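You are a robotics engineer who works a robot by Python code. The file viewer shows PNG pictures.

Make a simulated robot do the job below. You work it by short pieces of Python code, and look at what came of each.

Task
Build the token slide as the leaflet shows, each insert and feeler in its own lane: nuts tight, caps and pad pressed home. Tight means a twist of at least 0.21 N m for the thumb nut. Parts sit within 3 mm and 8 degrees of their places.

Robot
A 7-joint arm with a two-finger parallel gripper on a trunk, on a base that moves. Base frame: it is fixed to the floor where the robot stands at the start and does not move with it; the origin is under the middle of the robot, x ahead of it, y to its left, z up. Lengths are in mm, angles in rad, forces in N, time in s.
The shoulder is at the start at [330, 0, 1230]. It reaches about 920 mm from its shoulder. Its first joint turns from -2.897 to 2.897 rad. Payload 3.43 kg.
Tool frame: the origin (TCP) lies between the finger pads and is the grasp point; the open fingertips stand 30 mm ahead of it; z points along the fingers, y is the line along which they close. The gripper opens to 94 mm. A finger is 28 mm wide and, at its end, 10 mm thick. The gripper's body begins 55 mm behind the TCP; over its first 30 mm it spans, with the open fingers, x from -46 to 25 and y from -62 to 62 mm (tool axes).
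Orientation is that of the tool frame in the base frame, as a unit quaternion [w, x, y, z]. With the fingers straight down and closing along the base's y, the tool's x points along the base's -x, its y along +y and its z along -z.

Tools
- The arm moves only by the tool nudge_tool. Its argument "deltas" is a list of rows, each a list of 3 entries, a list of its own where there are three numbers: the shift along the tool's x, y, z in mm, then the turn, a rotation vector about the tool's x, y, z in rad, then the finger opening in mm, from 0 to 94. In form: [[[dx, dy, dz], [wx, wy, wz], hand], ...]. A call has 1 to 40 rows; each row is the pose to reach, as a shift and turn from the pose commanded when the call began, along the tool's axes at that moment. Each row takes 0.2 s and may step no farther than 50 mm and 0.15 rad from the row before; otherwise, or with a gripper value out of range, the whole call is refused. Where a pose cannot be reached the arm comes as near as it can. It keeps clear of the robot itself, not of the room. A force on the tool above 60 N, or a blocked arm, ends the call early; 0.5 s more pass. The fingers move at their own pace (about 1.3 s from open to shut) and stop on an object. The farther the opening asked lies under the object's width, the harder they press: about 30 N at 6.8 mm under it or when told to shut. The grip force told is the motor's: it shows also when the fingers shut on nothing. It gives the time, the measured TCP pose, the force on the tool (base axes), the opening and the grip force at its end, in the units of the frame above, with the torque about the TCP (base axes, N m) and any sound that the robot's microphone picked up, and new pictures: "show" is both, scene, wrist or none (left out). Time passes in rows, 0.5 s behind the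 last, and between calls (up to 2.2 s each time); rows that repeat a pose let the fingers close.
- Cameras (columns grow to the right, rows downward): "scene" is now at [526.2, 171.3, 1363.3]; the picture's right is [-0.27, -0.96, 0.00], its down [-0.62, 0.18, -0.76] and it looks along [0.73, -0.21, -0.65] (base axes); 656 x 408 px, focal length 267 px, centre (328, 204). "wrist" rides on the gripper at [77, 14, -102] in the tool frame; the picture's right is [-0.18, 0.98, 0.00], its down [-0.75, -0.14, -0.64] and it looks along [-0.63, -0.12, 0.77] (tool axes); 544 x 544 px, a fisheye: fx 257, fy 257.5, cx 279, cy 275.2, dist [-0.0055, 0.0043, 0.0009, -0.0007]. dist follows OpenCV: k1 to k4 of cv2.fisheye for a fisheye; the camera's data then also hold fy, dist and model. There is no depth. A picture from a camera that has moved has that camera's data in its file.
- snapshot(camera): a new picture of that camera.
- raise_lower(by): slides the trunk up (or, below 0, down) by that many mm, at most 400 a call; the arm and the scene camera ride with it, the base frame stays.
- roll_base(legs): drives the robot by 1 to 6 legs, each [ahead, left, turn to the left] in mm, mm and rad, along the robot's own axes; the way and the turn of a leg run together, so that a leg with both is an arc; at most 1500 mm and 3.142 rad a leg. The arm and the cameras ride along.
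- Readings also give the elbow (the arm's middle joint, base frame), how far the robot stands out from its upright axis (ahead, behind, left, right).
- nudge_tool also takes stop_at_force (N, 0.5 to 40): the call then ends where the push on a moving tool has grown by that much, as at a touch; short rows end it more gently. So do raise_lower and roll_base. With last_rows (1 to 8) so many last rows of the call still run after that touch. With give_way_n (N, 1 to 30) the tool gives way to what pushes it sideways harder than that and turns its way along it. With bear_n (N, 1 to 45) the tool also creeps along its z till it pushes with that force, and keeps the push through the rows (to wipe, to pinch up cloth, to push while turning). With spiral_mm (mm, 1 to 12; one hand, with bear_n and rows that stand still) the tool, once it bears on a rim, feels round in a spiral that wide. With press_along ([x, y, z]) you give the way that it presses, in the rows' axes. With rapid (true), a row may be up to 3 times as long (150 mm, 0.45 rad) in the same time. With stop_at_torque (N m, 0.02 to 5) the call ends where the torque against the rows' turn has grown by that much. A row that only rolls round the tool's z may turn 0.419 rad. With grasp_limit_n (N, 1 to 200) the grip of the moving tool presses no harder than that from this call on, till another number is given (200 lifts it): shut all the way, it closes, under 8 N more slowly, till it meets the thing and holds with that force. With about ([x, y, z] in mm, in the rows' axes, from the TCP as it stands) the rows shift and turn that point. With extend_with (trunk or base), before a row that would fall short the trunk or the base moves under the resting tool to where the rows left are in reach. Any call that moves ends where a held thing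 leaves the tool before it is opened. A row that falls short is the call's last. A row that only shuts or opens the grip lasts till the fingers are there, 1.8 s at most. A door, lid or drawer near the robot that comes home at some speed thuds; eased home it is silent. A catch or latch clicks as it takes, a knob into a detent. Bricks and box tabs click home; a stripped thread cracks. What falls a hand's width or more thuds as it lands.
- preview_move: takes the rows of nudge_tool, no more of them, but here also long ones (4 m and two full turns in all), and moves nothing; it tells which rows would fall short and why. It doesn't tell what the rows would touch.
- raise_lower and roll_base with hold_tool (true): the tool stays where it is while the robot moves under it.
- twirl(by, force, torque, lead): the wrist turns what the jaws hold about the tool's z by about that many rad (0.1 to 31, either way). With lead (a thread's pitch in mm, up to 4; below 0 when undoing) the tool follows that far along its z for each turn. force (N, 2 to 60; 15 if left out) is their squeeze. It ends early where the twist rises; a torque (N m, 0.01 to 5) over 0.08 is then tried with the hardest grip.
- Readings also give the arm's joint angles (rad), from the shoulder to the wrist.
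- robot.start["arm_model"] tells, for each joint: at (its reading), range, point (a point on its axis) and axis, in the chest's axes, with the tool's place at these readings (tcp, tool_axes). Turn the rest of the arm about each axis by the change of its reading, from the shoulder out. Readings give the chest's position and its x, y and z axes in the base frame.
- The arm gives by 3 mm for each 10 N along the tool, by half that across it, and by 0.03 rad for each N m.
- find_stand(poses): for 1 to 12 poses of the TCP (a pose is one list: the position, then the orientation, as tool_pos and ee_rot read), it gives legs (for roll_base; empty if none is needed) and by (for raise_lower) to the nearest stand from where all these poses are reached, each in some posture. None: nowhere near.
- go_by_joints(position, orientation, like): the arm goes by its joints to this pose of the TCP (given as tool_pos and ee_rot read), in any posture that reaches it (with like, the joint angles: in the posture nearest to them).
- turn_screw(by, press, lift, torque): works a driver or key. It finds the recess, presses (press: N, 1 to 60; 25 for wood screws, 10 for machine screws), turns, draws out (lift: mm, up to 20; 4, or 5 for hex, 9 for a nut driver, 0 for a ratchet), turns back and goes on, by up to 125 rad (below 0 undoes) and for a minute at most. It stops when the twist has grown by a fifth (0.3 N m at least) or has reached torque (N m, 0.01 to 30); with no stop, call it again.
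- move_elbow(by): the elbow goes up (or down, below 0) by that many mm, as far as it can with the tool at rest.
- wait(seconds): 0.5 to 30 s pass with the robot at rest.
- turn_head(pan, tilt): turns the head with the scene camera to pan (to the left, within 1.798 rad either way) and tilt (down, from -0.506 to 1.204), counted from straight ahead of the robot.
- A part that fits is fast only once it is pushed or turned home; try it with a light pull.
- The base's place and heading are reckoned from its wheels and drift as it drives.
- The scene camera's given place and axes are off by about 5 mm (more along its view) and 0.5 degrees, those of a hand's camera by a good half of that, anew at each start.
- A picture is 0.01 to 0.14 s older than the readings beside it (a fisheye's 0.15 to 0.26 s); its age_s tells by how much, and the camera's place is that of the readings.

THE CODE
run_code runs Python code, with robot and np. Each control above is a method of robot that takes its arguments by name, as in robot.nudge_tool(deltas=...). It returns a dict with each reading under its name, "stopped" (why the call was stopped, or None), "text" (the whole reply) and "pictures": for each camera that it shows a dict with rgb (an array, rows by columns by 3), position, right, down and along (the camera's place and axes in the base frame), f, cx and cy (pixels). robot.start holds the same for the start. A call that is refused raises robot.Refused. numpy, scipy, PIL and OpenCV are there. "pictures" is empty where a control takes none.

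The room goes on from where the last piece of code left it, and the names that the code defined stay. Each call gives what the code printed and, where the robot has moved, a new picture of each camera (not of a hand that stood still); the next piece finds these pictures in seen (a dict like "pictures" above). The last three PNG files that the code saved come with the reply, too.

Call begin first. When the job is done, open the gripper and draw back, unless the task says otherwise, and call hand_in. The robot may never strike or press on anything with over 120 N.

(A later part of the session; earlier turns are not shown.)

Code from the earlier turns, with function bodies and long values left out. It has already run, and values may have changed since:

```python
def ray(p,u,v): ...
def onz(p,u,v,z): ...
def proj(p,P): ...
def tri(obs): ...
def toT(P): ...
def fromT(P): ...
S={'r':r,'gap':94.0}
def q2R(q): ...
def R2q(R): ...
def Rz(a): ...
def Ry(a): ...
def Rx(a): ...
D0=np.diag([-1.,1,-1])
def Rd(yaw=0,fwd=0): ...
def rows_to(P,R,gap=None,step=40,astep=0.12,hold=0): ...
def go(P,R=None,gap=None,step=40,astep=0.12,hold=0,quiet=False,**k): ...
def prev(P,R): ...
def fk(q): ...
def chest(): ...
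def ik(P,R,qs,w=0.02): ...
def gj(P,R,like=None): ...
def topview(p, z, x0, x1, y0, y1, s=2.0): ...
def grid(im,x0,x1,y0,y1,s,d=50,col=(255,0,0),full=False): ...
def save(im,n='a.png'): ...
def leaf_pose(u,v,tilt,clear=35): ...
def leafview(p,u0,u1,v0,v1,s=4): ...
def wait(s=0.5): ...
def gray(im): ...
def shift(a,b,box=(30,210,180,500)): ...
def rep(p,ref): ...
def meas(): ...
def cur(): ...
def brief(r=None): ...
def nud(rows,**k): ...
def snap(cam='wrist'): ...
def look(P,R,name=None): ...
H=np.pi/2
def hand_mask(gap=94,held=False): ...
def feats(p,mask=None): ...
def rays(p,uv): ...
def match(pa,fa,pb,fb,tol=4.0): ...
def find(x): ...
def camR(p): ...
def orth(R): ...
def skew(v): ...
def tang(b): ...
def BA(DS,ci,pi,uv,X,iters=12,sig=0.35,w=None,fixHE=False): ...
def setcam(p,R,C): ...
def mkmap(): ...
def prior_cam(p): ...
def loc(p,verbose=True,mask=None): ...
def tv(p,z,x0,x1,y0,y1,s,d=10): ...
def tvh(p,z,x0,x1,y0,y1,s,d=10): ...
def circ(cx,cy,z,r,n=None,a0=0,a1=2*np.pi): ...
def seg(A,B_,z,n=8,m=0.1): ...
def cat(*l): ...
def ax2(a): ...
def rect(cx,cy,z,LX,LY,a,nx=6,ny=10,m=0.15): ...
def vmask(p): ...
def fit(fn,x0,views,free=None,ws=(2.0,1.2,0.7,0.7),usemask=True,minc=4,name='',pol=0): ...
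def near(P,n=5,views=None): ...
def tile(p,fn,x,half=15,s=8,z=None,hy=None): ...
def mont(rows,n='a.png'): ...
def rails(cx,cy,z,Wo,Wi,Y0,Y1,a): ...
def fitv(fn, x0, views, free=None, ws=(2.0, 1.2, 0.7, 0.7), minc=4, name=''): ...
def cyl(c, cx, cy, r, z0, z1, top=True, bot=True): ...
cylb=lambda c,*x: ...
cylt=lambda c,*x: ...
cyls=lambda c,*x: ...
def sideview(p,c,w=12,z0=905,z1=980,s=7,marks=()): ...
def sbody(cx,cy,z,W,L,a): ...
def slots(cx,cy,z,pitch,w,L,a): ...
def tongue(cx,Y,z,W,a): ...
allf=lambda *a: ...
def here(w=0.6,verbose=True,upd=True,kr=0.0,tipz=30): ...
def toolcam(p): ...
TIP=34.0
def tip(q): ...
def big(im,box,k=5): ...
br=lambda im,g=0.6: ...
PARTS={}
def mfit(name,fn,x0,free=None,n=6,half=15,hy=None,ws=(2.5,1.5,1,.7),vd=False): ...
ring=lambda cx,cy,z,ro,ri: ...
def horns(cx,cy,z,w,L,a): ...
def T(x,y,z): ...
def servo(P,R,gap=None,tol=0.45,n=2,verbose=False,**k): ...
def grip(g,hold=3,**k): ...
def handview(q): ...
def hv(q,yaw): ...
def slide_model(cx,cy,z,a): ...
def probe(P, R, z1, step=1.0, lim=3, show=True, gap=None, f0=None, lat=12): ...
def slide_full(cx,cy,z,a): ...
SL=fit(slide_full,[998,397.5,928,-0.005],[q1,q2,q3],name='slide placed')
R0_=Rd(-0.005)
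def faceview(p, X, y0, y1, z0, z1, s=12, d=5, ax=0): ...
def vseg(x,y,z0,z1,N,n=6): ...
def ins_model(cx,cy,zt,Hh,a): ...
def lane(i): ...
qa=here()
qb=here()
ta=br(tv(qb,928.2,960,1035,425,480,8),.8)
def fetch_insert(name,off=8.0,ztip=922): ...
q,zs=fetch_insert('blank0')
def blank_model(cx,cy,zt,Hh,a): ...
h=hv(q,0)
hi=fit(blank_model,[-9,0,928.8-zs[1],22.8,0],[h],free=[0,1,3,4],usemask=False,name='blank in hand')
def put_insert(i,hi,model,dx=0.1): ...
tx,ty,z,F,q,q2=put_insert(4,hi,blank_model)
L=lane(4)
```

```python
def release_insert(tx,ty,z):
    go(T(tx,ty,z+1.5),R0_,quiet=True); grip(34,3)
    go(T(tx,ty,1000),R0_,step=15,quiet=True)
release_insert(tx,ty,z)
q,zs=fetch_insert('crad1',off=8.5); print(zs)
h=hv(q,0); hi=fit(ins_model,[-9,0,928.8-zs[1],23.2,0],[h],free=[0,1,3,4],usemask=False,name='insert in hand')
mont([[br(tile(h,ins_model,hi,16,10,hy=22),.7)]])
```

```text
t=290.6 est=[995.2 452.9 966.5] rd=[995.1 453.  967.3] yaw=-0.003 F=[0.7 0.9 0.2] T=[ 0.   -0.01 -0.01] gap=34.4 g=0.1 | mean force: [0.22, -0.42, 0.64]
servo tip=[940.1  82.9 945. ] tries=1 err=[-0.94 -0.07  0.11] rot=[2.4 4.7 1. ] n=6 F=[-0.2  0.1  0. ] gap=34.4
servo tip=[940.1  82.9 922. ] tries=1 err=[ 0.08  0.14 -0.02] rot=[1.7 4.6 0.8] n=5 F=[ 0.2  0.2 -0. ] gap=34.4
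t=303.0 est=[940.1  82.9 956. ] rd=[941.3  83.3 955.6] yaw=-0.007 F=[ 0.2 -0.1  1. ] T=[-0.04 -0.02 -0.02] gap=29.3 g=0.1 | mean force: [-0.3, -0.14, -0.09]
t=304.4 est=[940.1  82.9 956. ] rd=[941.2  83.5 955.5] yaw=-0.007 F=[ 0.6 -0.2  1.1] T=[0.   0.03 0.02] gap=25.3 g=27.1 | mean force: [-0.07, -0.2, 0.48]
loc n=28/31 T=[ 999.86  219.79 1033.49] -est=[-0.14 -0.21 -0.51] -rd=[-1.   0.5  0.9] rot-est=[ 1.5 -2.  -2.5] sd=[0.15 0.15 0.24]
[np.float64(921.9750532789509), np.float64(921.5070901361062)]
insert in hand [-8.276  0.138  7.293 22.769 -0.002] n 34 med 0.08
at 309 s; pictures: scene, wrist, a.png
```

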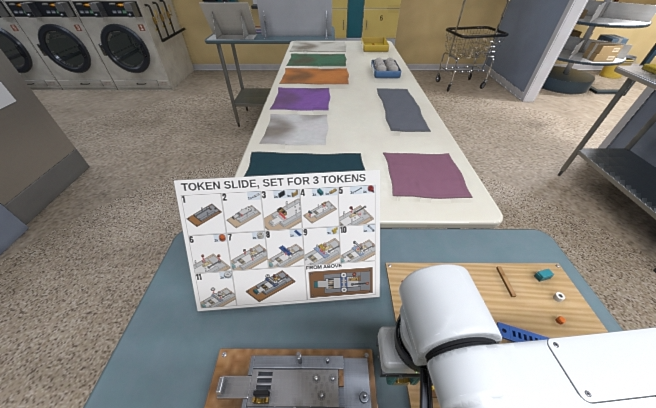

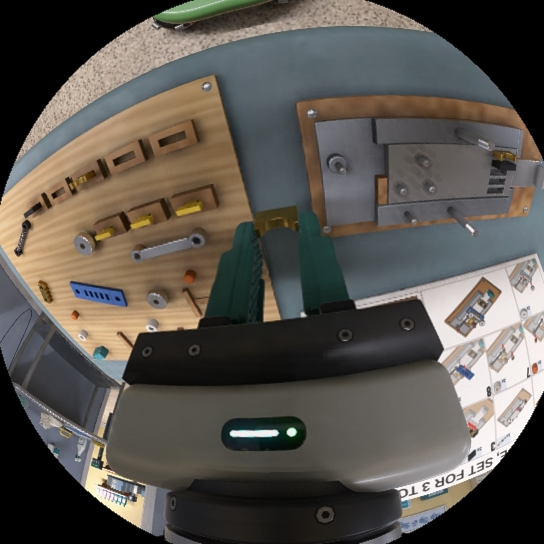

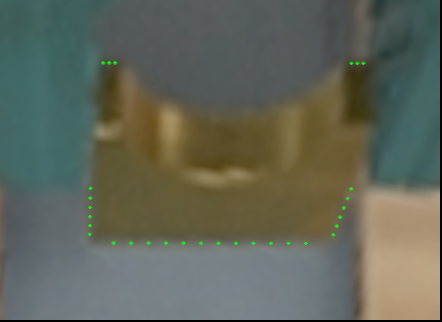

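```python
tx,ty,z,F,q,q2=put_insert(3,hi,ins_model,dx=0.4)
assert tip(q2)[2]<934.5
release_insert(tx,ty,z)
q,zs=fetch_insert('crad2',off=8.5); print(zs)
h=hv(q,0); hi=fit(ins_model,[-9,0,928.8-np.mean(zs),23.2,0],[h],free=[0,1,3,4],usemask=False,name='insert in hand')
mont([[br(tile(h,ins_model,hi,16,10,hy=22),.7)]])
```

```text
servo tip=[1006.8  452.7  946.7] tries=2 err=[-0.16  0.05 -0.44] rot=[ 1.4 -0.9 -2.7] n=20 F=[-0.2  0.  -0. ] gap=25.3
  z=944.2 rd=[1006.3  451.5  943.2] F=[-0.2  0.2 -0.1] T=[0.01 0.   0.  ]
  z=942.7 rd=[1007.   453.3  942.3] F=[-0.8  0.1  0.3] T=[-0.02  0.03  0.04]
  z=941.2 rd=[1006.5  453.7  941. ] F=[-1.1 -0.   0.3] T=[0.01 0.02 0.01]
  z=939.7 rd=[1005.5  452.5  939.4] F=[-0.2  0.3  0.5] T=[0.05 0.   0.06]
  z=938.2 rd=[1008.2  453.8  938.5] F=[-1.  -0.2  0.5] T=[-0.04  0.02 -0.02]
  z=936.7 rd=[1006.7  451.5  936.8] F=[0.  1.3 0.5] T=[0.05 0.02 0.  ]
  z=935.2 rd=[1006.2  453.1  936.6] F=[-0.8  0.2  0.4] T=[-0.    0.01  0.02]
  z=933.7 rd=[1007.9  452.9  934. ] F=[-0.2 -0.4  0.3] T=[0. 0. 0.]
  z=932.2 rd=[1008.4  453.   933.6] F=[-0.9 -0.5  4. ] T=[-0.02  0.06 -0.04]
loc n=19/23 T=[1007.06  452.37  967.99] -est=[ 0.24 -0.31  1.81] -rd=[-1.3 -0.6  0.4] rot-est=[ 1.3 -0.2 -1.9] sd=[0.09 0.16 0.24]
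t=328.9 est=[1006.8  452.7  967.7] rd=[1007.6  453.   967.8] yaw=-0.007 F=[-1.1  0.5  0.1] T=[-0.01 -0.    0.  ] gap=34.3 g=0.0 | mean force: [0.09, -0.18, -0.21]
servo tip=[939.8  27.7 945. ] tries=1 err=[-0.   -0.55 -0.29] rot=[-3.4 -2.1 -2.4] n=9 F=[-0.1  0.1  0.5] gap=34.3
servo tip=[939.8  27.7 922. ] tries=0 err=[ 0.14 -0.72 -0.05] rot=[-3.5 -2.7 -3.9] n=7 F=[ 0.  -0.1 -0.4] gap=34.3
t=339.9 est=[939.8  27.7 956. ] rd=[939.5  27.6 955.5] yaw=-0.007 F=[ 0.3 -0.4 -0.1] T=[ 0.    0.   -0.01] gap=29.2 g=0.0 | mean force: [0.05, 0.1, -0.4]
t=341.5 est=[939.8  27.7 956. ] rd=[939.2  28.1 955.2] yaw=-0.001 F=[-0.  -0.4 -0.2] T=[ 0.01 -0.01  0.02] gap=25.4 g=27.4 | mean force: [0.19, 0.54, -0.21]
loc n=28/32 T=[1000.81  218.36 1033.33] -est=[ 0.81 -1.64 -0.67] -rd=[0.3 0.4 0.4] rot-est=[2.1 1.5 4.9] sd=[0.16 0.16 0.25]
[np.float64(921.9455068058121), np.float64(921.7174275336289)]
insert in hand [-7.414  0.049  6.969 23.034 -0.005] n 33 med 0.08
at 346 s; pictures: scene, wrist, a.png
```

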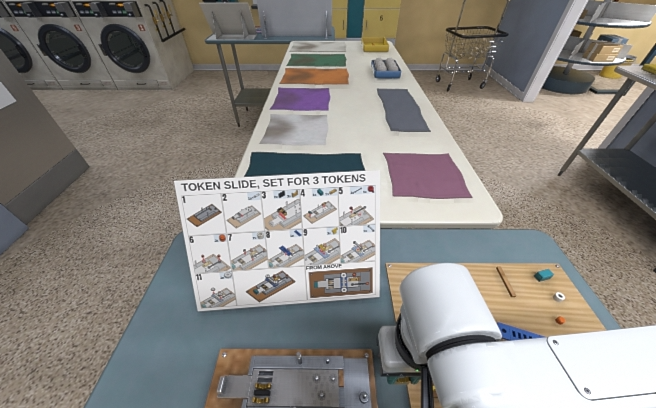

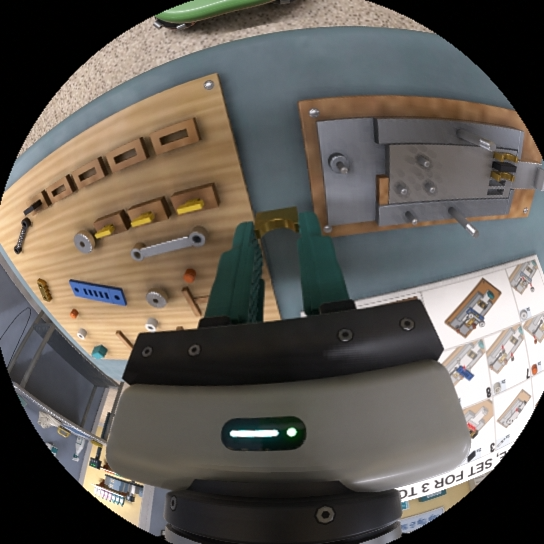

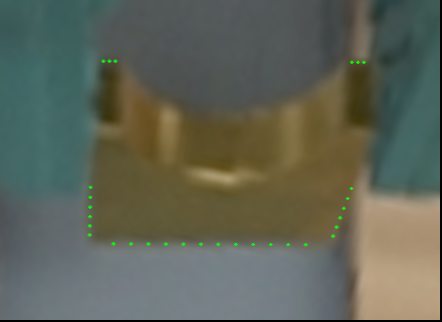

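```python
tx,ty,z,F,q,q2=put_insert(2,hi,ins_model,dx=0.2)
assert tip(q2)[2]<934.5
release_insert(tx,ty,z)
q,zs=fetch_insert('blank1',off=8.5); print(zs)
h=hv(q,0); hi=fit(blank_model,[-9,0,928.8-np.mean(zs),23.2,0],[h],free=[0,1,3,4],usemask=False,name='insert in hand')
```

```text
servo tip=[1016.3  452.7  947.3] tries=3 err=[ 0.08 -0.14  0.6 ] rot=[ 0.7  2.5 -3.8] n=18 F=[-0.1 -0.1 -0. ] gap=25.4
  z=944.8 rd=[1015.5  450.7  945.8] F=[ 0.  -0.2 -0.5] T=[-0.    0.01 -0.02]
  z=943.3 rd=[1015.5  452.6  945.4] F=[ 0.  -0.5 -0.4] T=[ 0.04 -0.    0.01]
  z=941.8 rd=[1016.9  452.2  942.7] F=[ 1.4 -0.4  0. ] T=[-0.04 -0.02 -0.05]
  z=940.3 rd=[1016.8  452.4  941.9] F=[ 0.7 -0.5 -0. ] T=[-0.01 -0.04  0.  ]
  z=938.8 rd=[1015.8  452.3  940. ] F=[ 1.4 -0.5 -0.1] T=[ 0.01 -0.05  0.01]
  z=937.3 rd=[1016.2  452.5  938.5] F=[ 1.3 -0.5  0.6] T=[-0.   -0.08  0.03]
  z=935.8 rd=[1017.   452.6  936.9] F=[ 1.3 -0.4  0.4] T=[-0.04 -0.06  0.  ]
  z=934.3 rd=[1016.7  452.5  935.4] F=[ 1.5 -0.1  0.4] T=[ 0.03 -0.05  0.02]
  z=932.8 rd=[1015.9  453.1  934. ] F=[-0.5 -0.3 -0.3] T=[-0.02  0.03  0.  ]
  z=931.3 rd=[1015.8  453.1  933.7] F=[-0.4 -0.9  3.6] T=[-0.03  0.08 -0.01]
loc n=15/18 T=[1016.31  452.92  967.28] -est=[0.05 0.2  2.01] -rd=[ 0.5 -0.2 -0.4] rot-est=[ 0.4  2.2 -3.6] sd=[0.09 0.17 0.24]
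t=368.9 est=[1016.3  452.7  966.8] rd=[1016.5  452.   966.8] yaw=-0.009 F=[0.6 0.4 0.8] T=[0.03 0.02 0.01] gap=34.1 g=0.1 | mean force: [-0.08, -0.07, 0.0]
servo tip=[938.9 -82.2 945. ] tries=1 err=[ 0.13 -0.33  0.39] rot=[ 0.1 -3.2  3.3] n=9 F=[0.  0.1 0.4] gap=34.1
servo tip=[938.9 -82.2 922. ] tries=1 err=[0.24 0.67 0.33] rot=[ 0.9 -4.4  4.2] n=10 F=[ 0.3 -0.2 -0.3] gap=34.1
t=381.5 est=[938.9 -82.2 956. ] rd=[940.5 -81.8 956.7] yaw=-0.007 F=[ 0.  -0.6  0.1] T=[-0.02  0.01  0.01] gap=29.2 g=0.0 | mean force: [-0.1, 0.06, -0.04]
t=383.1 est=[938.9 -82.2 956. ] rd=[940.1 -81.6 957.1] yaw=-0.007 F=[ 0.4 -0.4 -0.3] T=[-0.    0.01  0.02] gap=25.3 g=26.9 | mean force: [0.0, 0.01, 0.13]
loc n=28/32 T=[ 999.78  221.32 1034.01] -est=[-0.22  1.32  0.01] -rd=[ 0.4 -0.3  0. ] rot-est=[-3.9 -0.8 -3.2] sd=[0.15 0.15 0.25]
[np.float64(922.3326786250019), np.float64(922.2441893179757)]
insert in hand [-7.473  0.031  6.512 23.223 -0.007] n 40 med 0.1
at 389 s; pictures: scene, wrist
```

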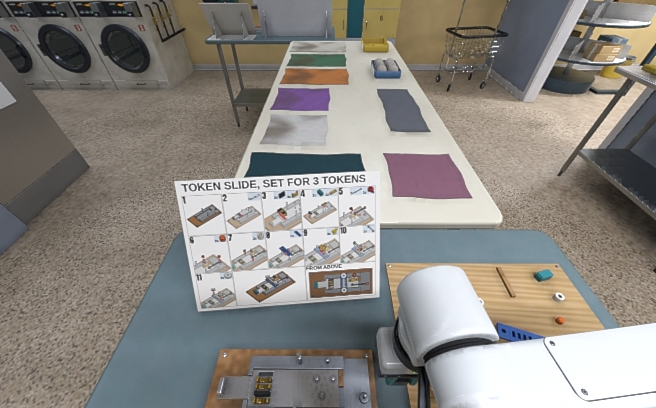

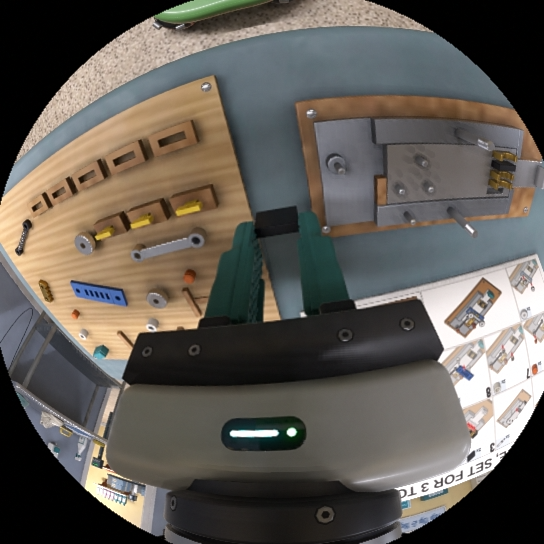

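```python
tx,ty,z,F,q,q2=put_insert(1,hi,blank_model,dx=0.3)
assert tip(q2)[2]<934.5
release_insert(tx,ty,z)
V=[]
for P,a in [(T(1075,440,990),0),(T(1075,515,990),0),(T(1010,515,990),0),(T(1000,560,990),H),(T(1000,510,990),H)]:
    go(P,Rd(a),quiet=True); V.append(here())
SL=fit(slide_full,SL,V,name='slide')
tb2=fit(rect,[998.6,526.8,944.4,22.4,6.4,-0.005],V,free=[0,1,2,3,4],name='tab top')
mont([[br(tv(V[0],940,965,1032,425,545,7),.8)],[br(tile(p,rect,tb2,20,9,hy=15),.8) for p in V[1:]]])
```

```text
servo tip=[1026.9  452.7  947.9] tries=3 err=[ 0.47  0.42 -0.32] rot=[-3.5  0.3 -2.6] n=19 F=[ 0.   0.2 -0.2] gap=25.3
  z=945.4 rd=[1027.4  453.   944. ] F=[ 0.1 -0.2 -0. ] T=[-0.   -0.03  0.02]
  z=943.9 rd=[1027.8  452.9  943.6] F=[-0.4 -1.   1.9] T=[-0.06  0.02 -0.01]
  z=942.4 rd=[1027.9  452.7  943.3] F=[-2.1 -1.7  4.9] T=[-0.01  0.09  0.05]
loc n=18/21 T=[1027.33  453.15  977.68] -est=[0.41 0.47 1.27] -rd=[-0.6  0.4  0.4] rot-est=[-3.7  2.5 -0.4] sd=[0.1  0.19 0.25]
Traceback (most recent call last):
  File "code50", line 3, in <module>
    assert tip(q2)[2]<934.5
           ^^^^^^^^^^^^^^^^
AssertionError
at 401 s; pictures: scene, wrist
```

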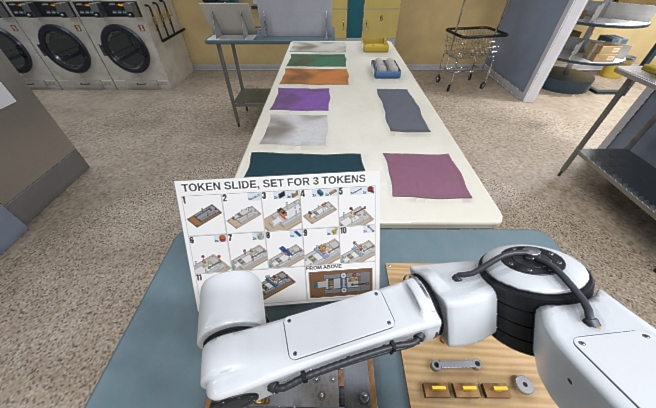

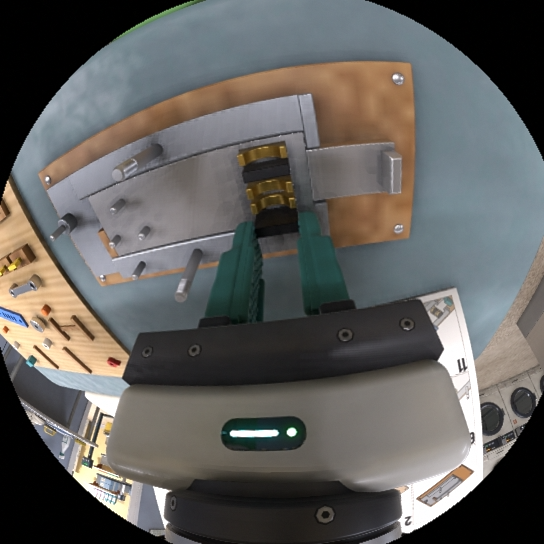

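```python
go(T(tx,ty,945.5),R0_,quiet=True)
tx-=0.9; ty-=0.4
go(T(tx,ty,945.5),R0_,quiet=True); here(upd=False)
z,F=probe([tx,ty,945.5],R0_,931,step=1.5,lim=2.5); q2=here(0,upd=False)
```

```text
loc n=20/21 T=[1027.2   453.08  979.26] -est=[ 1.17  0.81 -0.24] -rd=[-0.4  0.8  0.3] rot-est=[-3.2 -2.  -2.3] sd=[0.09 0.15 0.23]
  z=944.0 rd=[1026.7  453.   944.4] F=[ 0.2 -0.2  0.5] T=[-0.04 -0.02 -0.01]
  z=942.5 rd=[1026.9  452.3  941.9] F=[ 0.6  0.4 -0. ] T=[ 0.   -0.06 -0.02]
  z=941.0 rd=[1026.   452.5  940.7] F=[ 0.1 -0.2 -0. ] T=[-0.02 -0.    0.01]
  z=939.5 rd=[1027.7  451.8  938.8] F=[-0.1  0.2  0.1] T=[0.04 0.02 0.  ]
  z=938.0 rd=[1025.9  452.8  937.6] F=[-0.2  0.  -0.1] T=[-0.02  0.02 -0.03]
  z=936.5 rd=[1026.8  451.6  935.9] F=[ 0.1  0.2 -0.3] T=[ 0.01 -0.01  0.02]
  z=935.0 rd=[1027.3  452.6  935.2] F=[ 0.2  0.1 -0.1] T=[-0.01 -0.04  0.02]
  z=933.5 rd=[1027.3  452.5  934.6] F=[ 0.7 -0.6  2.7] T=[ 0.02 -0.02  0.03]
loc n=13/16 T=[1026.69  452.73  967.95] -est=[0.67 0.45 0.45] -rd=[-0.6  0.2 -0.6] rot-est=[-2.2 -1.8 -1.6] sd=[0.1  0.17 0.25]
at 412 s; pictures: scene, wrist
```

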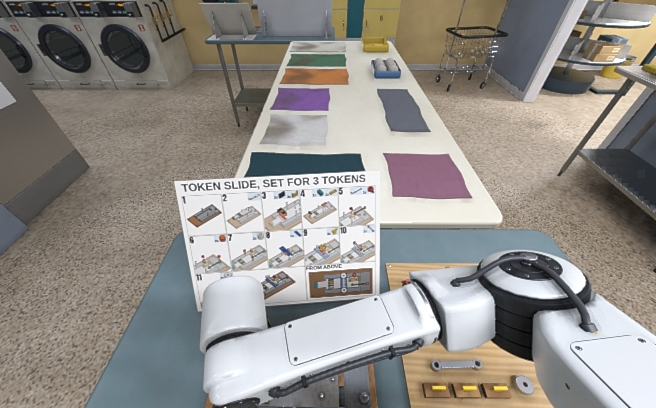

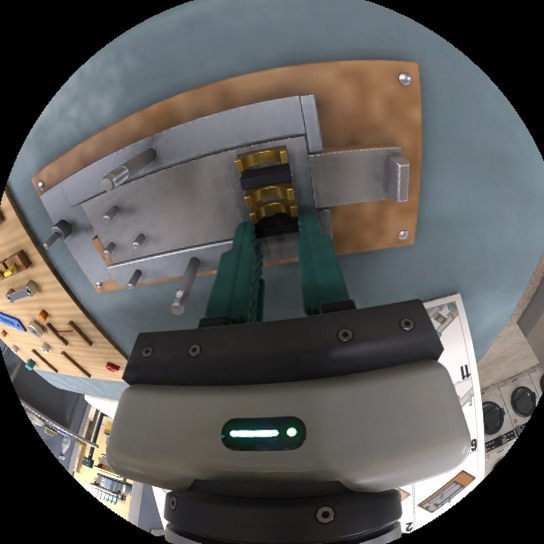

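```python
release_insert(tx,ty,z-0.7)
V=[]
for P,a in [(T(1075,440,990),0),(T(1075,515,990),0),(T(1010,515,990),0),(T(1000,560,990),H),(T(1000,510,990),H)]:
    go(P,Rd(a),quiet=True); V.append(here())
def slide_ends(cx,cy,z,a):
    ex,ey=ax2(a); c=np.array([cx,cy]); K=lambda i,j: c+ex*i+ey*j; W=56;L=159.3
    return cat(seg(K(-W/2,-L/2),K(0,-L/2),z,8),tongue(*K(0,134.5),z-0.5,33.8,a))
print(SL); fit(slide_ends,SL,V,free=[0,1],name='slide')
tb2=fit(rect,[998.6,526.8,944.4,22.4,6.4,-0.005],V,free=[0,1,2,3,4],name='tab top')
mont([[br(tv(V[0],940,965,1032,425,545,7),.8)],[br(tile(p,rect,tb2,20,9,hy=15),.8) for p in V[1:]]])
```

```text
t=413.6 est=[1026.   452.3  968.3] rd=[1027.2  452.7  968.9] yaw=-0.007 F=[-0.2  0.4  0.3] T=[0.01 0.01 0.  ] gap=34.6 g=0.1 | mean force: [0.07, -0.03, -0.15]
loc n=14/18 T=[1074.7   441.46 1024.04] -est=[-0.3   1.46  0.04] -rd=[ 0.3  0.  -0.1] rot-est=[-2.5 -1.9  1.4] sd=[0.15 0.19 0.2 ]
loc n=11/14 T=[1075.33  515.13 1024.48] -est=[0.33 0.13 0.48] -rd=[ 0.1 -0.4 -0.5] rot-est=[-2.9 -1.5  1.4] sd=[0.19 0.18 0.3 ]
loc n=8/9 T=[1009.94  515.45 1023.4 ] -est=[-0.06  0.45 -0.6 ] -rd=[-0.6  0.3  0.4] rot-est=[-2.2 -2.3  1.9] sd=[0.16 0.18 0.39]
loc n=120/129 T=[ 999.15  560.07 1023.82] -est=[-0.85  0.07 -0.18] -rd=[-0.1 -0.9  0.7] rot-est=[-1.1  1.9  2.2] sd=[0.11 0.12 0.17]
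loc n=137/147 T=[1000.74  509.1  1024.23] -est=[ 0.74 -0.9   0.23] -rd=[ 0.6 -0.8 -0.4] rot-est=[-0.4  1.3  1.7] sd=[0.12 0.16 0.2 ]
[997.849 397.68  928.194  -0.005]
slide [997.71  397.161 928.194  -0.005] n 130 med 0.1
tab top [998.608 526.92  943.64   22.568   6.636  -0.005] n 123 med 0.1
at 425 s; pictures: scene, wrist, a.png
```

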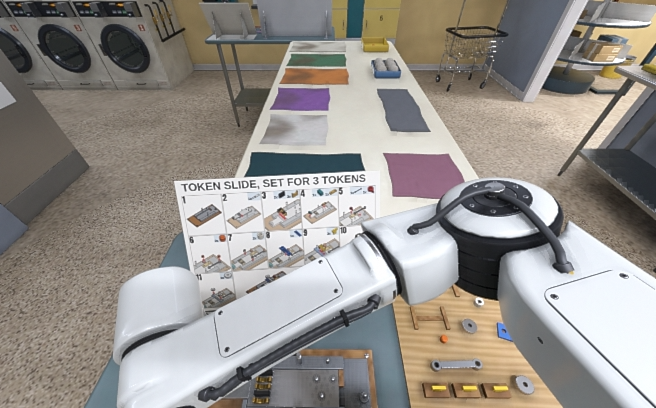

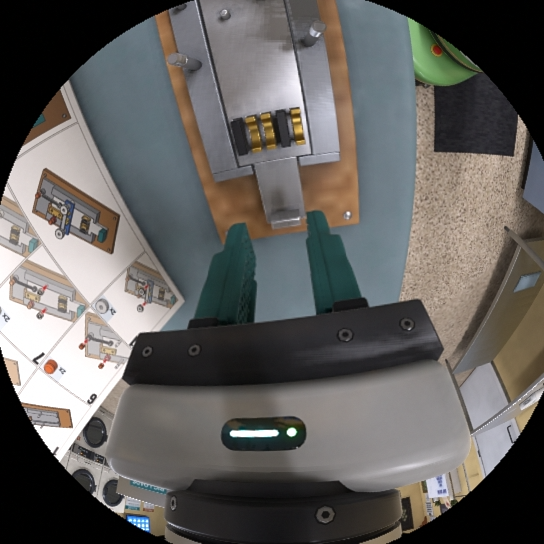

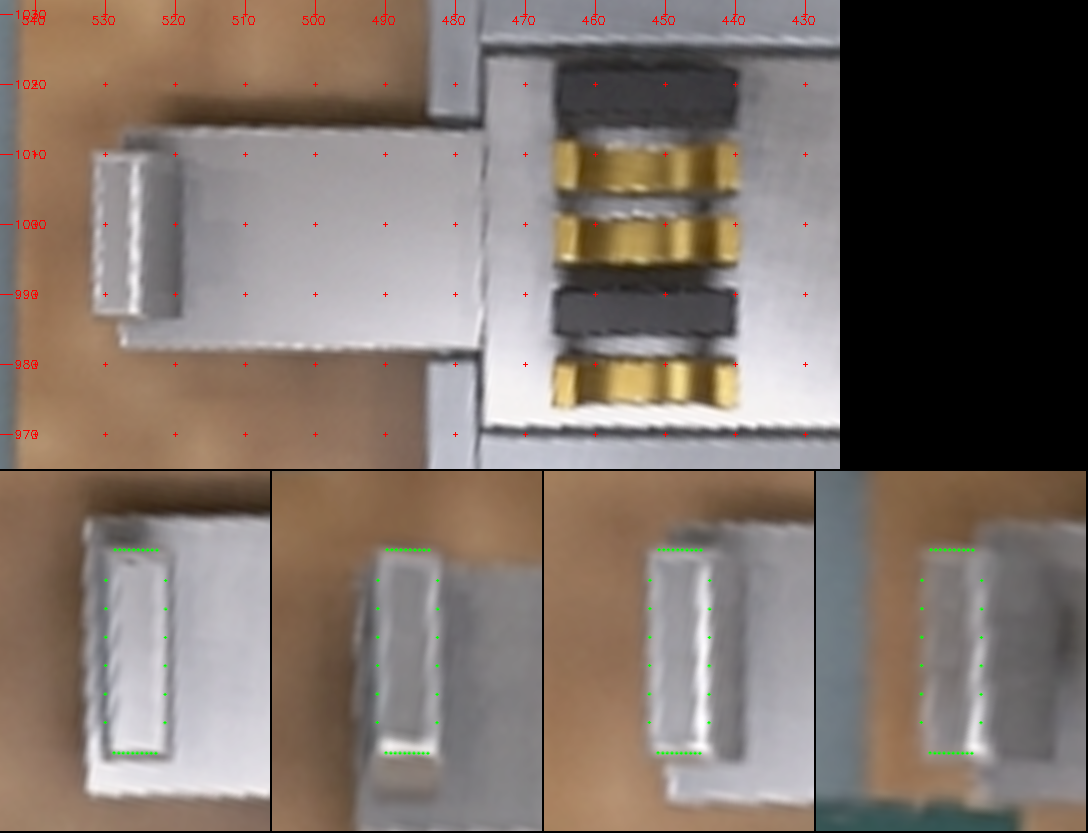

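```python
RH=Rd(H-0.005)
go(T(998.3,526.4,990),RH,0,hold=4,quiet=True)
q0_=servo(T(998.3,526.4,948),RH,n=1)
z,F=probe([998.3,526.4,946],RH,940,step=0.8,lim=9)
q=here(0,upd=False)
go(T(998.3,526.4,944),RH,step=1,quiet=True); go(T(998.3,526.4,990),RH,quiet=True)
mont([[br(tv(p,928,965,1032,395,530,6),.8)] for p in (q0_,q)])
```

```text
servo tip=[998.3 526.4 948. ] tries=1 err=[-0.44  0.25  0.41] rot=[ 0.7  4.2 -1.4] n=98 F=[-0.1 -0.  -0.3] gap=0.0
  z=945.2 rd=[998.5 526.7 944.2] F=[ 0.   0.3 -0.2] T=[ 0.01 -0.01 -0.01]
  z=944.4 rd=[998.9 526.8 944.2] F=[-0.1  0.4 -0.1] T=[ 0.   -0.01 -0.04]
  z=943.6 rd=[998.6 525.2 943. ] F=[-0.3  0.4 -0.4] T=[ 0.01  0.01 -0.02]
  z=942.8 rd=[999.  525.3 942.8] F=[-0.9  0.1  2.1] T=[-0.01  0.03  0.  ]
  z=942.0 rd=[998.9 525.3 942.8] F=[-0.1  0.   2.2] T=[0.01 0.01 0.  ]
  z=941.2 rd=[998.9 525.3 942.8] F=[-0.  -0.4  4.8] T=[ 0.   -0.05 -0.01]
  z=940.4 rd=[999.6 526.  942.2] F=[0.2 0.3 5.6] T=[ 0.   -0.02  0.01]
  z=940.0 rd=[999.6 526.  942.2] F=[-0.2  0.1  5.5] T=[ 0.    0.   -0.02]
loc n=90/100 T=[998.41 526.54 976.8 ] -est=[0.11 0.14 2.8 ] -rd=[-1.2  0.5  0.6] rot-est=[ 1.6  2.  -1.2] sd=[0.11 0.13 0.2 ]
at 440 s; pictures: scene, wrist, a.png
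```

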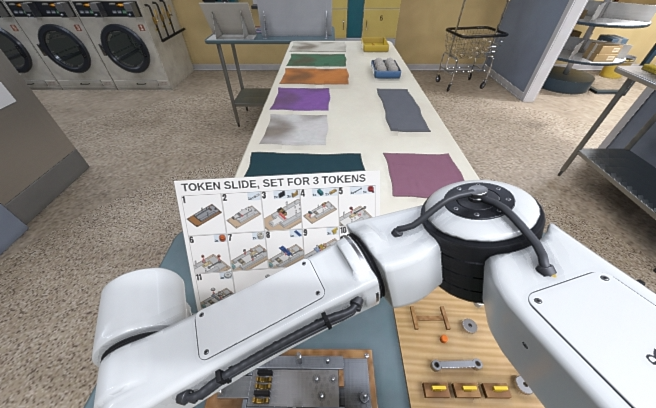

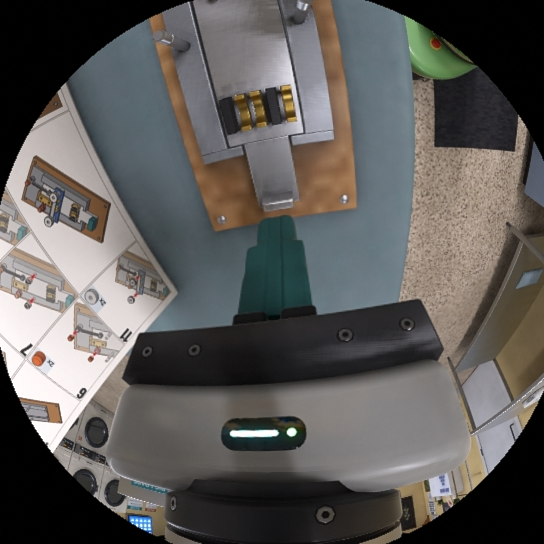

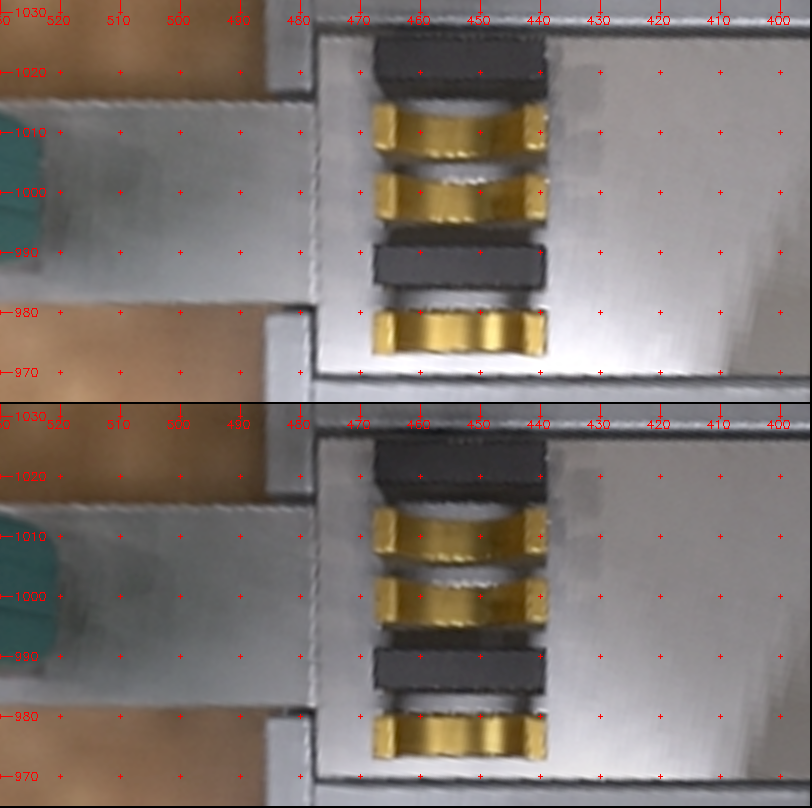

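```python
tl=[]
def two_holes(cx,cy,z,a,d,r):
    ex,ey=ax2(a); c=np.array([cx,cy]); return cat(circ(*(c+ey*d/2),z,r,14),circ(*(c-ey*d/2),z,r,14))
def rack_model(cx,cy,z,a,d=30,r=3.4,xb=7,L=44):
    # a: turn from its final place (holes along Y, teeth toward +X)
    ex,ey=ax2(a); c=np.array([cx,cy]); K=lambda i,j: c+ex*i+ey*j
    return cat(two_holes(cx,cy,z,a,d,r),seg(K(-xb,-L/2),K(-xb,L/2),z,12),seg(K(-xb,-L/2),K(5,-L/2),z,5),seg(K(-xb,L/2),K(5,L/2),z,5))
mfit('rack',rack_model,[1063.3,-210.3,914,1.03,30,3.4,6.5,46],half=28)
mfit('spring',two_holes,[959,-166,914,0.40,74,3.7],half=28,hy=48)
def bridge_model(cx,cy,z,a,d=80,r=4.4,W=30,L=102,sw=5.5,sl=13):
    ex,ey=ax2(a); c=np.array([cx,cy])
    return cat(two_holes(cx,cy,z,a+H,d,r),rect(cx,cy,z,L,W,a,14,6),*[rect(*(c+ex*10.5*i),z,sw,sl,a,2,3,.25) for i in range(-2,3)])
mfit('bridge',bridge_model,[1089,-76.5,911,H-0.345,80,4.4,31,101,5.7,13],half=36,hy=58)
def bar_model(cx,cy,z,a,d=80,ri=4.4,ro=8.5,w=11,dz=0):
    ex,ey=ax2(a); c=np.array([cx,cy]); K=lambda i,j: c+ex*i+ey*j
    return cat(two_holes(cx,cy,z,a+H,d,ri),circ(*K(d/2,0),z,ro,12,a-2.2,a+2.2),circ(*K(-d/2,0),z,ro,12,a+np.pi-2.2,a+np.pi+2.2),seg(K(-28,w/2),K(28,w/2),z-dz,10),seg(K(-28,-w/2),K(28,-w/2),z-dz,10))
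mfit('bar',bar_model,[1036.5,86.5,921,H+0.03,80,4.4,8.3,11,0.5],half=20,hy=55)
mont([tl[:3],tl[4:6],tl[6:]])
```

```text
rack [1062.942 -210.447  914.148    1.037   29.928    3.49     6.693   47.356] n 300 med 0.12
spring [ 959.012 -166.514  914.192    0.39    74.547    5.427] n 139 med 0.26
bridge [1089.25   -75.652  910.988    1.224   79.841    4.681   31.76   101.497    5.765   13.142] n 717 med 0.1
bar [1037.693   86.504  918.393    1.597   80.008    4.842    8.667   11.624    0.316] n 440 med 0.15
at 440 s; pictures: a.png
```

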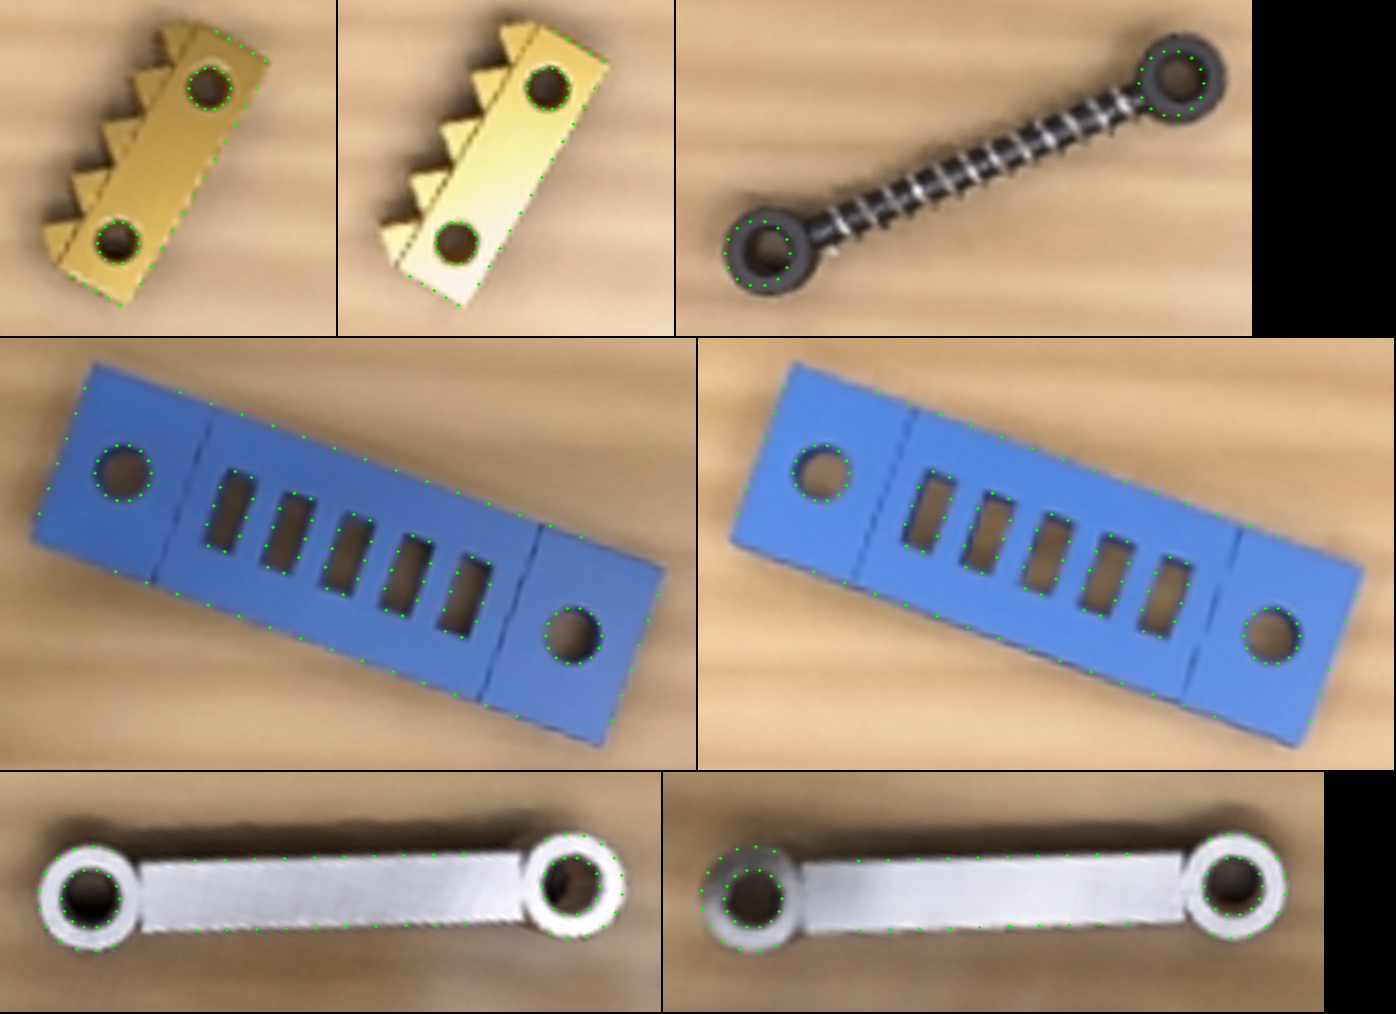

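```python
V=[]
for P,a in [(T(1000,420,990),H),(T(1020,380,990),H),(T(1000,340,990),H),(T(1085,330,985),0),(T(1050,330,990),0),(T(1000,330,990),0)]:
    go(P,Rd(a),56,quiet=True); V.append(here(verbose=False))
print([v['n'] for v in V])
def pin(c,cx,cy,r,z0,z1): 
    d=np.array([cx,cy])-c[:2]; return cyl(c,cx,cy,r,z0,z1,top=False)
p1=fitv(pin,[1009.7,357.6,2.8,928.2,938],V,free=[0,1,2],name='pin1')
p2=fitv(pin,[1009.55,327.7,2.8,928.2,938],V,free=[0,1,2],name='pin2')
p3=fitv(pin,[983.8,347.7,2.8,928.2,938],V,free=[0,1,2],name='pin3')
p4=fitv(pin,[1037.8,337.35,2.8,928.2,943],V,free=[0,1,2],name='pawl pin')
p5=fitv(pin,[983.4,272.6,2.8,928.2,943],V,free=[0,1,2],name='post')
tops=[]
for c,z in((p1,941),(p2,941),(p3,941),(p4,946),(p5,946)): tops.append(fit(circ,[c[0],c[1],z,2.0],V,name='top',ws=(1.5,1,.7)))
fit(slide_ends,SL,V,free=[0,1],name='slide')
mont([[br(tile(v,circ,t,7,14),.8) for t in tops] for v in (V[0],V[3],V[5])])
```

```text
[185, 203, 200, 112, 80, 45]
pin1 [1010.06  357.86    2.4   928.2   938.  ] n 83 med 0.16
pin2 [1009.17  327.      2.    928.2   938.  ] n 102 med 0.24
pin3 [983.21 347.8    2.74 928.2  938.  ] n 103 med 0.12
pawl pin [1037.83  337.48    2.88  928.2   943.  ] n 104 med 0.1
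post [983.34 272.78   2.81 928.2  943.  ] n 125 med 0.13
top [1009.531  357.406  938.3      2.485] n 112 med 0.17
top [1009.253  327.361  937.028    2.248] n 139 med 0.13
top [983.283 347.634 942.202   2.776] n 140 med 0.13
top [1037.944  337.575  944.682    2.418] n 126 med 0.12
top [982.871 272.537 945.603   1.945] n 165 med 0.2
slide [997.955 397.191 928.194  -0.005] n 101 med 0.11
at 451 s; pictures: scene, wrist, a.png
```

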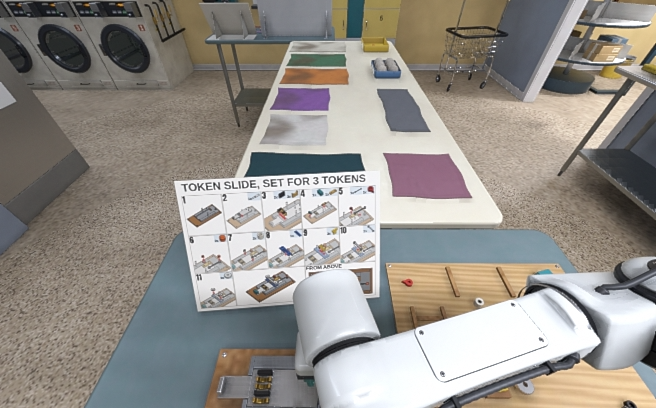

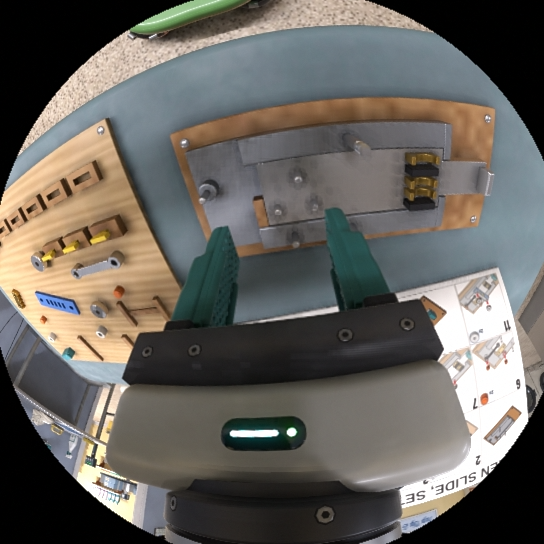

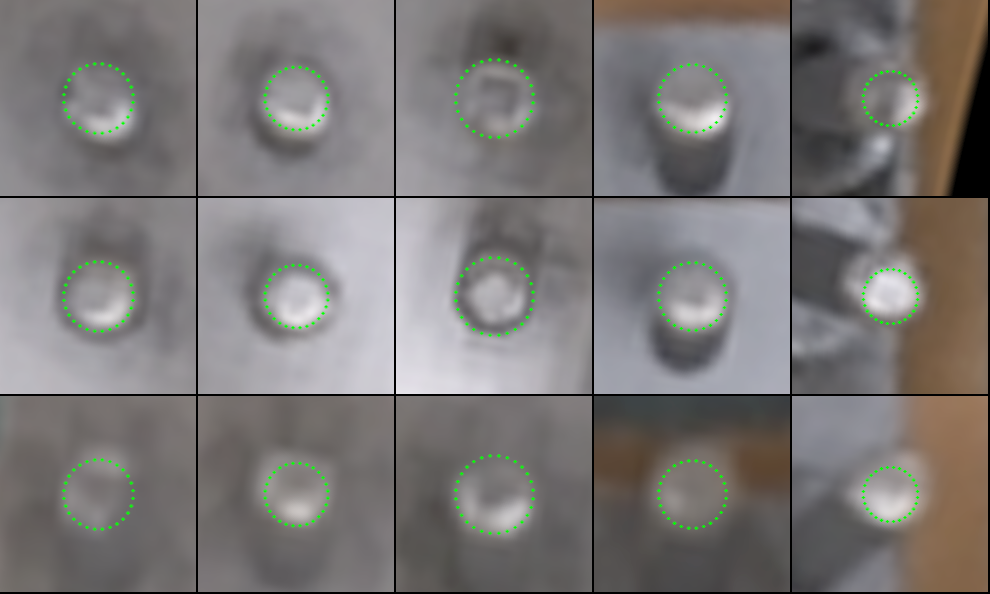

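```python
def pick(x,y,zt,yaw,op,width,zh,zup=1000,squeeze=9,**k):
    R=Rd(yaw); p,_=cur()
    if p[2]<TIP+zup-12: go([p[0],p[1],TIP+zup],cur()[1],quiet=True)
    r=go(T(x,y,zup),R,op,quiet=True); assert not r['stopped']
    servo(T(x,y,zh),R,op,n=1)
    q=servo(T(x,y,zt),R,stop_at_force=4,n=1,tol=0.7)
    if op-(width+2)>=3.2: grip(width+2,0)
    r=grip(max(0,width-squeeze),4,**k); q1=here(0,False,False); z=(tip(q)[2]+tip(q1)[2])/2
    r=go(T(x,y,zh+8),R,step=6,stop_at_force=8,quiet=True); assert not r['stopped']
    go(T(x,y,zup),R,quiet=True); q2=here(); print('grip z',round(z,2),'gap',S['r']['finger_gap'],'F',toT(S['r']['mean force']).round(1))
    return q1,q2,z
c=PARTS['rack']
q1,q2,zg=pick(c[0],c[1],907,c[3],58,47.4,925,zup=985)
rk=lambda cx,cy,z,a: cat(two_holes(cx,cy,z,a,29.95,3.49),seg([cx-6.69+a*15,cy-15],[cx-6.69-a*15,cy+15],z,12))
h=hv(q2,0); hr=fit(rk,[0,0,914.15-zg,0],[h],free=[0,1,3],usemask=False,name='rack in hand'); fit(rk,hr,[h],usemask=False,name='free z')
mont([[br(tile(h,rk,hr,20,10,hy=36),.8)]])
```

```text
servo tip=[1062.9 -210.4  925. ] tries=1 err=[ 0.25 -0.3  -0.01] rot=[ 0.9  3.4 -0.5] n=11 F=[-0.  -0.1 -0.1] gap=58.0
servo tip=[1062.9 -210.4  907. ] tries=0 err=[-0.42 -0.56  0.04] rot=[ 0.9  3.  -0.1] n=8 F=[ 0.2 -0.2 -0.1] gap=58.0
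t=459.1 est=[1062.9 -210.4  941. ] rd=[1062.1 -211.1  941.6] yaw=1.036 F=[-0.1 -0.7 -0.5] T=[-0.03  0.05  0.  ] gap=49.1 g=0.1 | mean force: [0.0, -0.16, -0.04]
t=460.5 est=[1062.9 -210.4  941. ] rd=[1062.6 -211.2  941.6] yaw=1.036 F=[-0.6  0.2 -0.1] T=[ 0.   -0.05  0.01] gap=47.0 g=27.4 | mean force: [-0.05, 0.07, 0.12]
loc n=13/22 T=[1063.58 -210.36 1020.24] -est=[0.64 0.09 1.24] -rd=[-0.6 -0.8 -0.2] rot-est=[ 2.  -2.3  0.5] sd=[0.19 0.16 0.28]
grip z 907.07 gap 47.0 F [-0.4  0.1 -0.5]
rack in hand [1.476 0.026 7.077 0.043] n 43 med 0.18
free z [ 3.339 -0.18   4.031  0.04 ] n 44 med 0.09
at 464 s; pictures: scene, wrist, a.png
```

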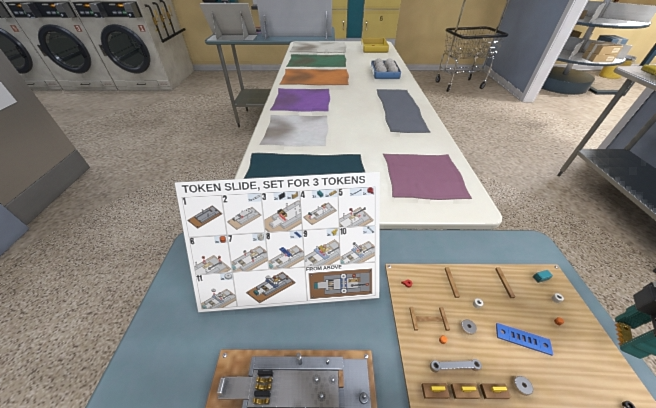

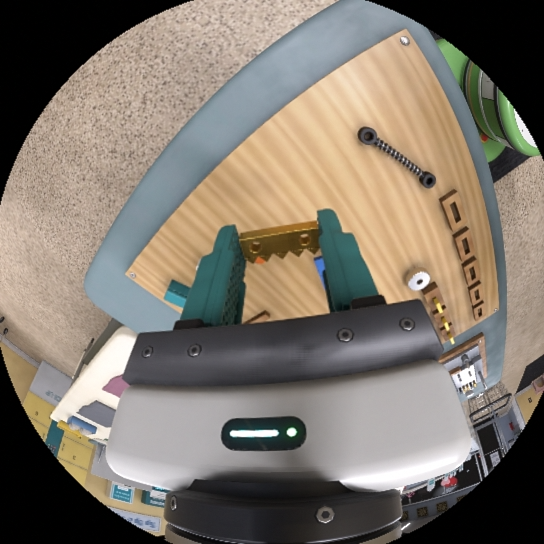

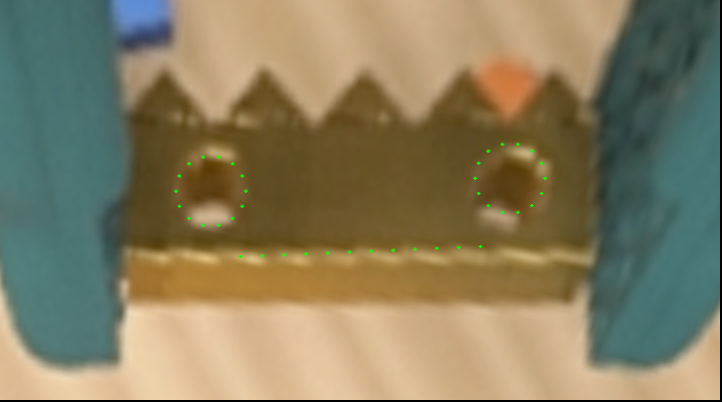

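```python
def inhand(q1,P):
    # a room point in the hand's frame (yaw 0 axes, origin at the tips), as it was at the grasp
    return D0@(q1['T'][1].T@(np.asarray(P,float)-tip(q1)))
print('from grasp',inhand(q1,[c[0],c[1],914.15]))
def teeth(cx,cy,z,a,xt=11.7):
    ex,ey=ax2(a); c=np.array([cx,cy]); K=lambda i,j: c+ex*i+ey*j
    return cat(*[seg(K(xt,10*i),K(xt-4,10*i+s*4),z,3,.25) for i in(-1,0,1) for s in(-1,1)])
tt=fit(teeth,[*c[:4],11.7],near([c[0],c[1],914],6),free=[4],name='teeth')
def rk2(cx,cy,z,a):
    ex,ey=ax2(a); c=np.array([cx,cy]); K=lambda i,j: c+ex*i+ey*j
    return cat(teeth(cx,cy,z,a,tt[4]),seg(K(-6.69,-22),K(-6.69,22),z-9.15,14))
hr=fit(rk2,[0.6,0,914.15-zg,0],[h],free=[0,1,3],usemask=False,name='rack in hand')
mont([[br(tile(h,lambda *a: cat(rk2(*a),two_holes(*a,30,3.5)),hr,20,10,hy=36),.8)]])
```

```text
from grasp [0.815 0.085 7.04 ]
teeth [1062.942 -210.447  914.148    1.037   12.663] n 102 med 0.2
rack in hand [ 0.95   0.343  7.077 -0.009] n 34 med 0.07
at 464 s; pictures: a.png
```

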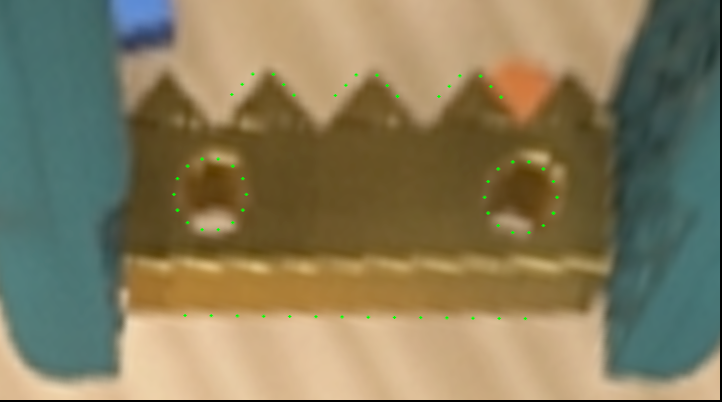

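```python
tx,ty=1008.6,342.4; R=Rd(-0.003)
go(T(tx,200,995),R,quiet=True); go(T(tx,ty,995),R,quiet=True)
q=servo(T(tx,ty,945.5),R,stop_at_force=4,n=3,tol=0.35)
z,F=probe([tx,ty,944.5],R,928.5,step=1.5,lim=3); q2=here(0,upd=False)
```

```text
servo tip=[1008.6  342.4  945.5] tries=0 err=[ 0.17 -0.31 -0.08] rot=[ 1.9 -2.9  0.7] n=61 F=[ 0.2  0.1 -0.7] gap=47.0
  z=943.0 rd=[1009.3  342.   942.4] F=[-0.5  0.3  0.8] T=[ 0.    0.03 -0.01]
  z=941.5 rd=[1009.5  341.7  940. ] F=[-0.7  0.   0.1] T=[-0.01 -0.    0.01]
  z=940.0 rd=[1009.4  342.1  938. ] F=[-0.3  0.7  0. ] T=[-0.02  0.02  0.  ]
  z=938.5 rd=[1008.8  341.2  937.7] F=[0.2 0.4 0.1] T=[-0.02 -0.04  0.01]
  z=937.0 rd=[1009.1  341.9  935.1] F=[-0.7  0.2 -0.1] T=[0.   0.04 0.  ]
  z=935.5 rd=[1009.6  341.8  934.8] F=[0.2 0.3 0. ] T=[ 0.03 -0.03  0.05]
  z=934.0 rd=[1009.4  342.8  932.9] F=[-0.6  0.1  0.1] T=[-0.03  0.03 -0.02]
  z=932.5 rd=[1009.2  342.8  932.6] F=[0.3 0.4 1.8] T=[-0.05 -0.03 -0.04]
  z=931.0 rd=[1008.1  342.6  931.8] F=[-1.3  0.3  7.7] T=[-0.11  0.11  0.03]
loc n=63/68 T=[1008.99  341.79  966.55] -est=[ 0.39 -0.61  1.55] -rd=[ 0.9 -0.8  0.8] rot-est=[-0.1 -1.1  1. ] sd=[0.14 0.23 0.17]
at 483 s; pictures: scene, wrist
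```

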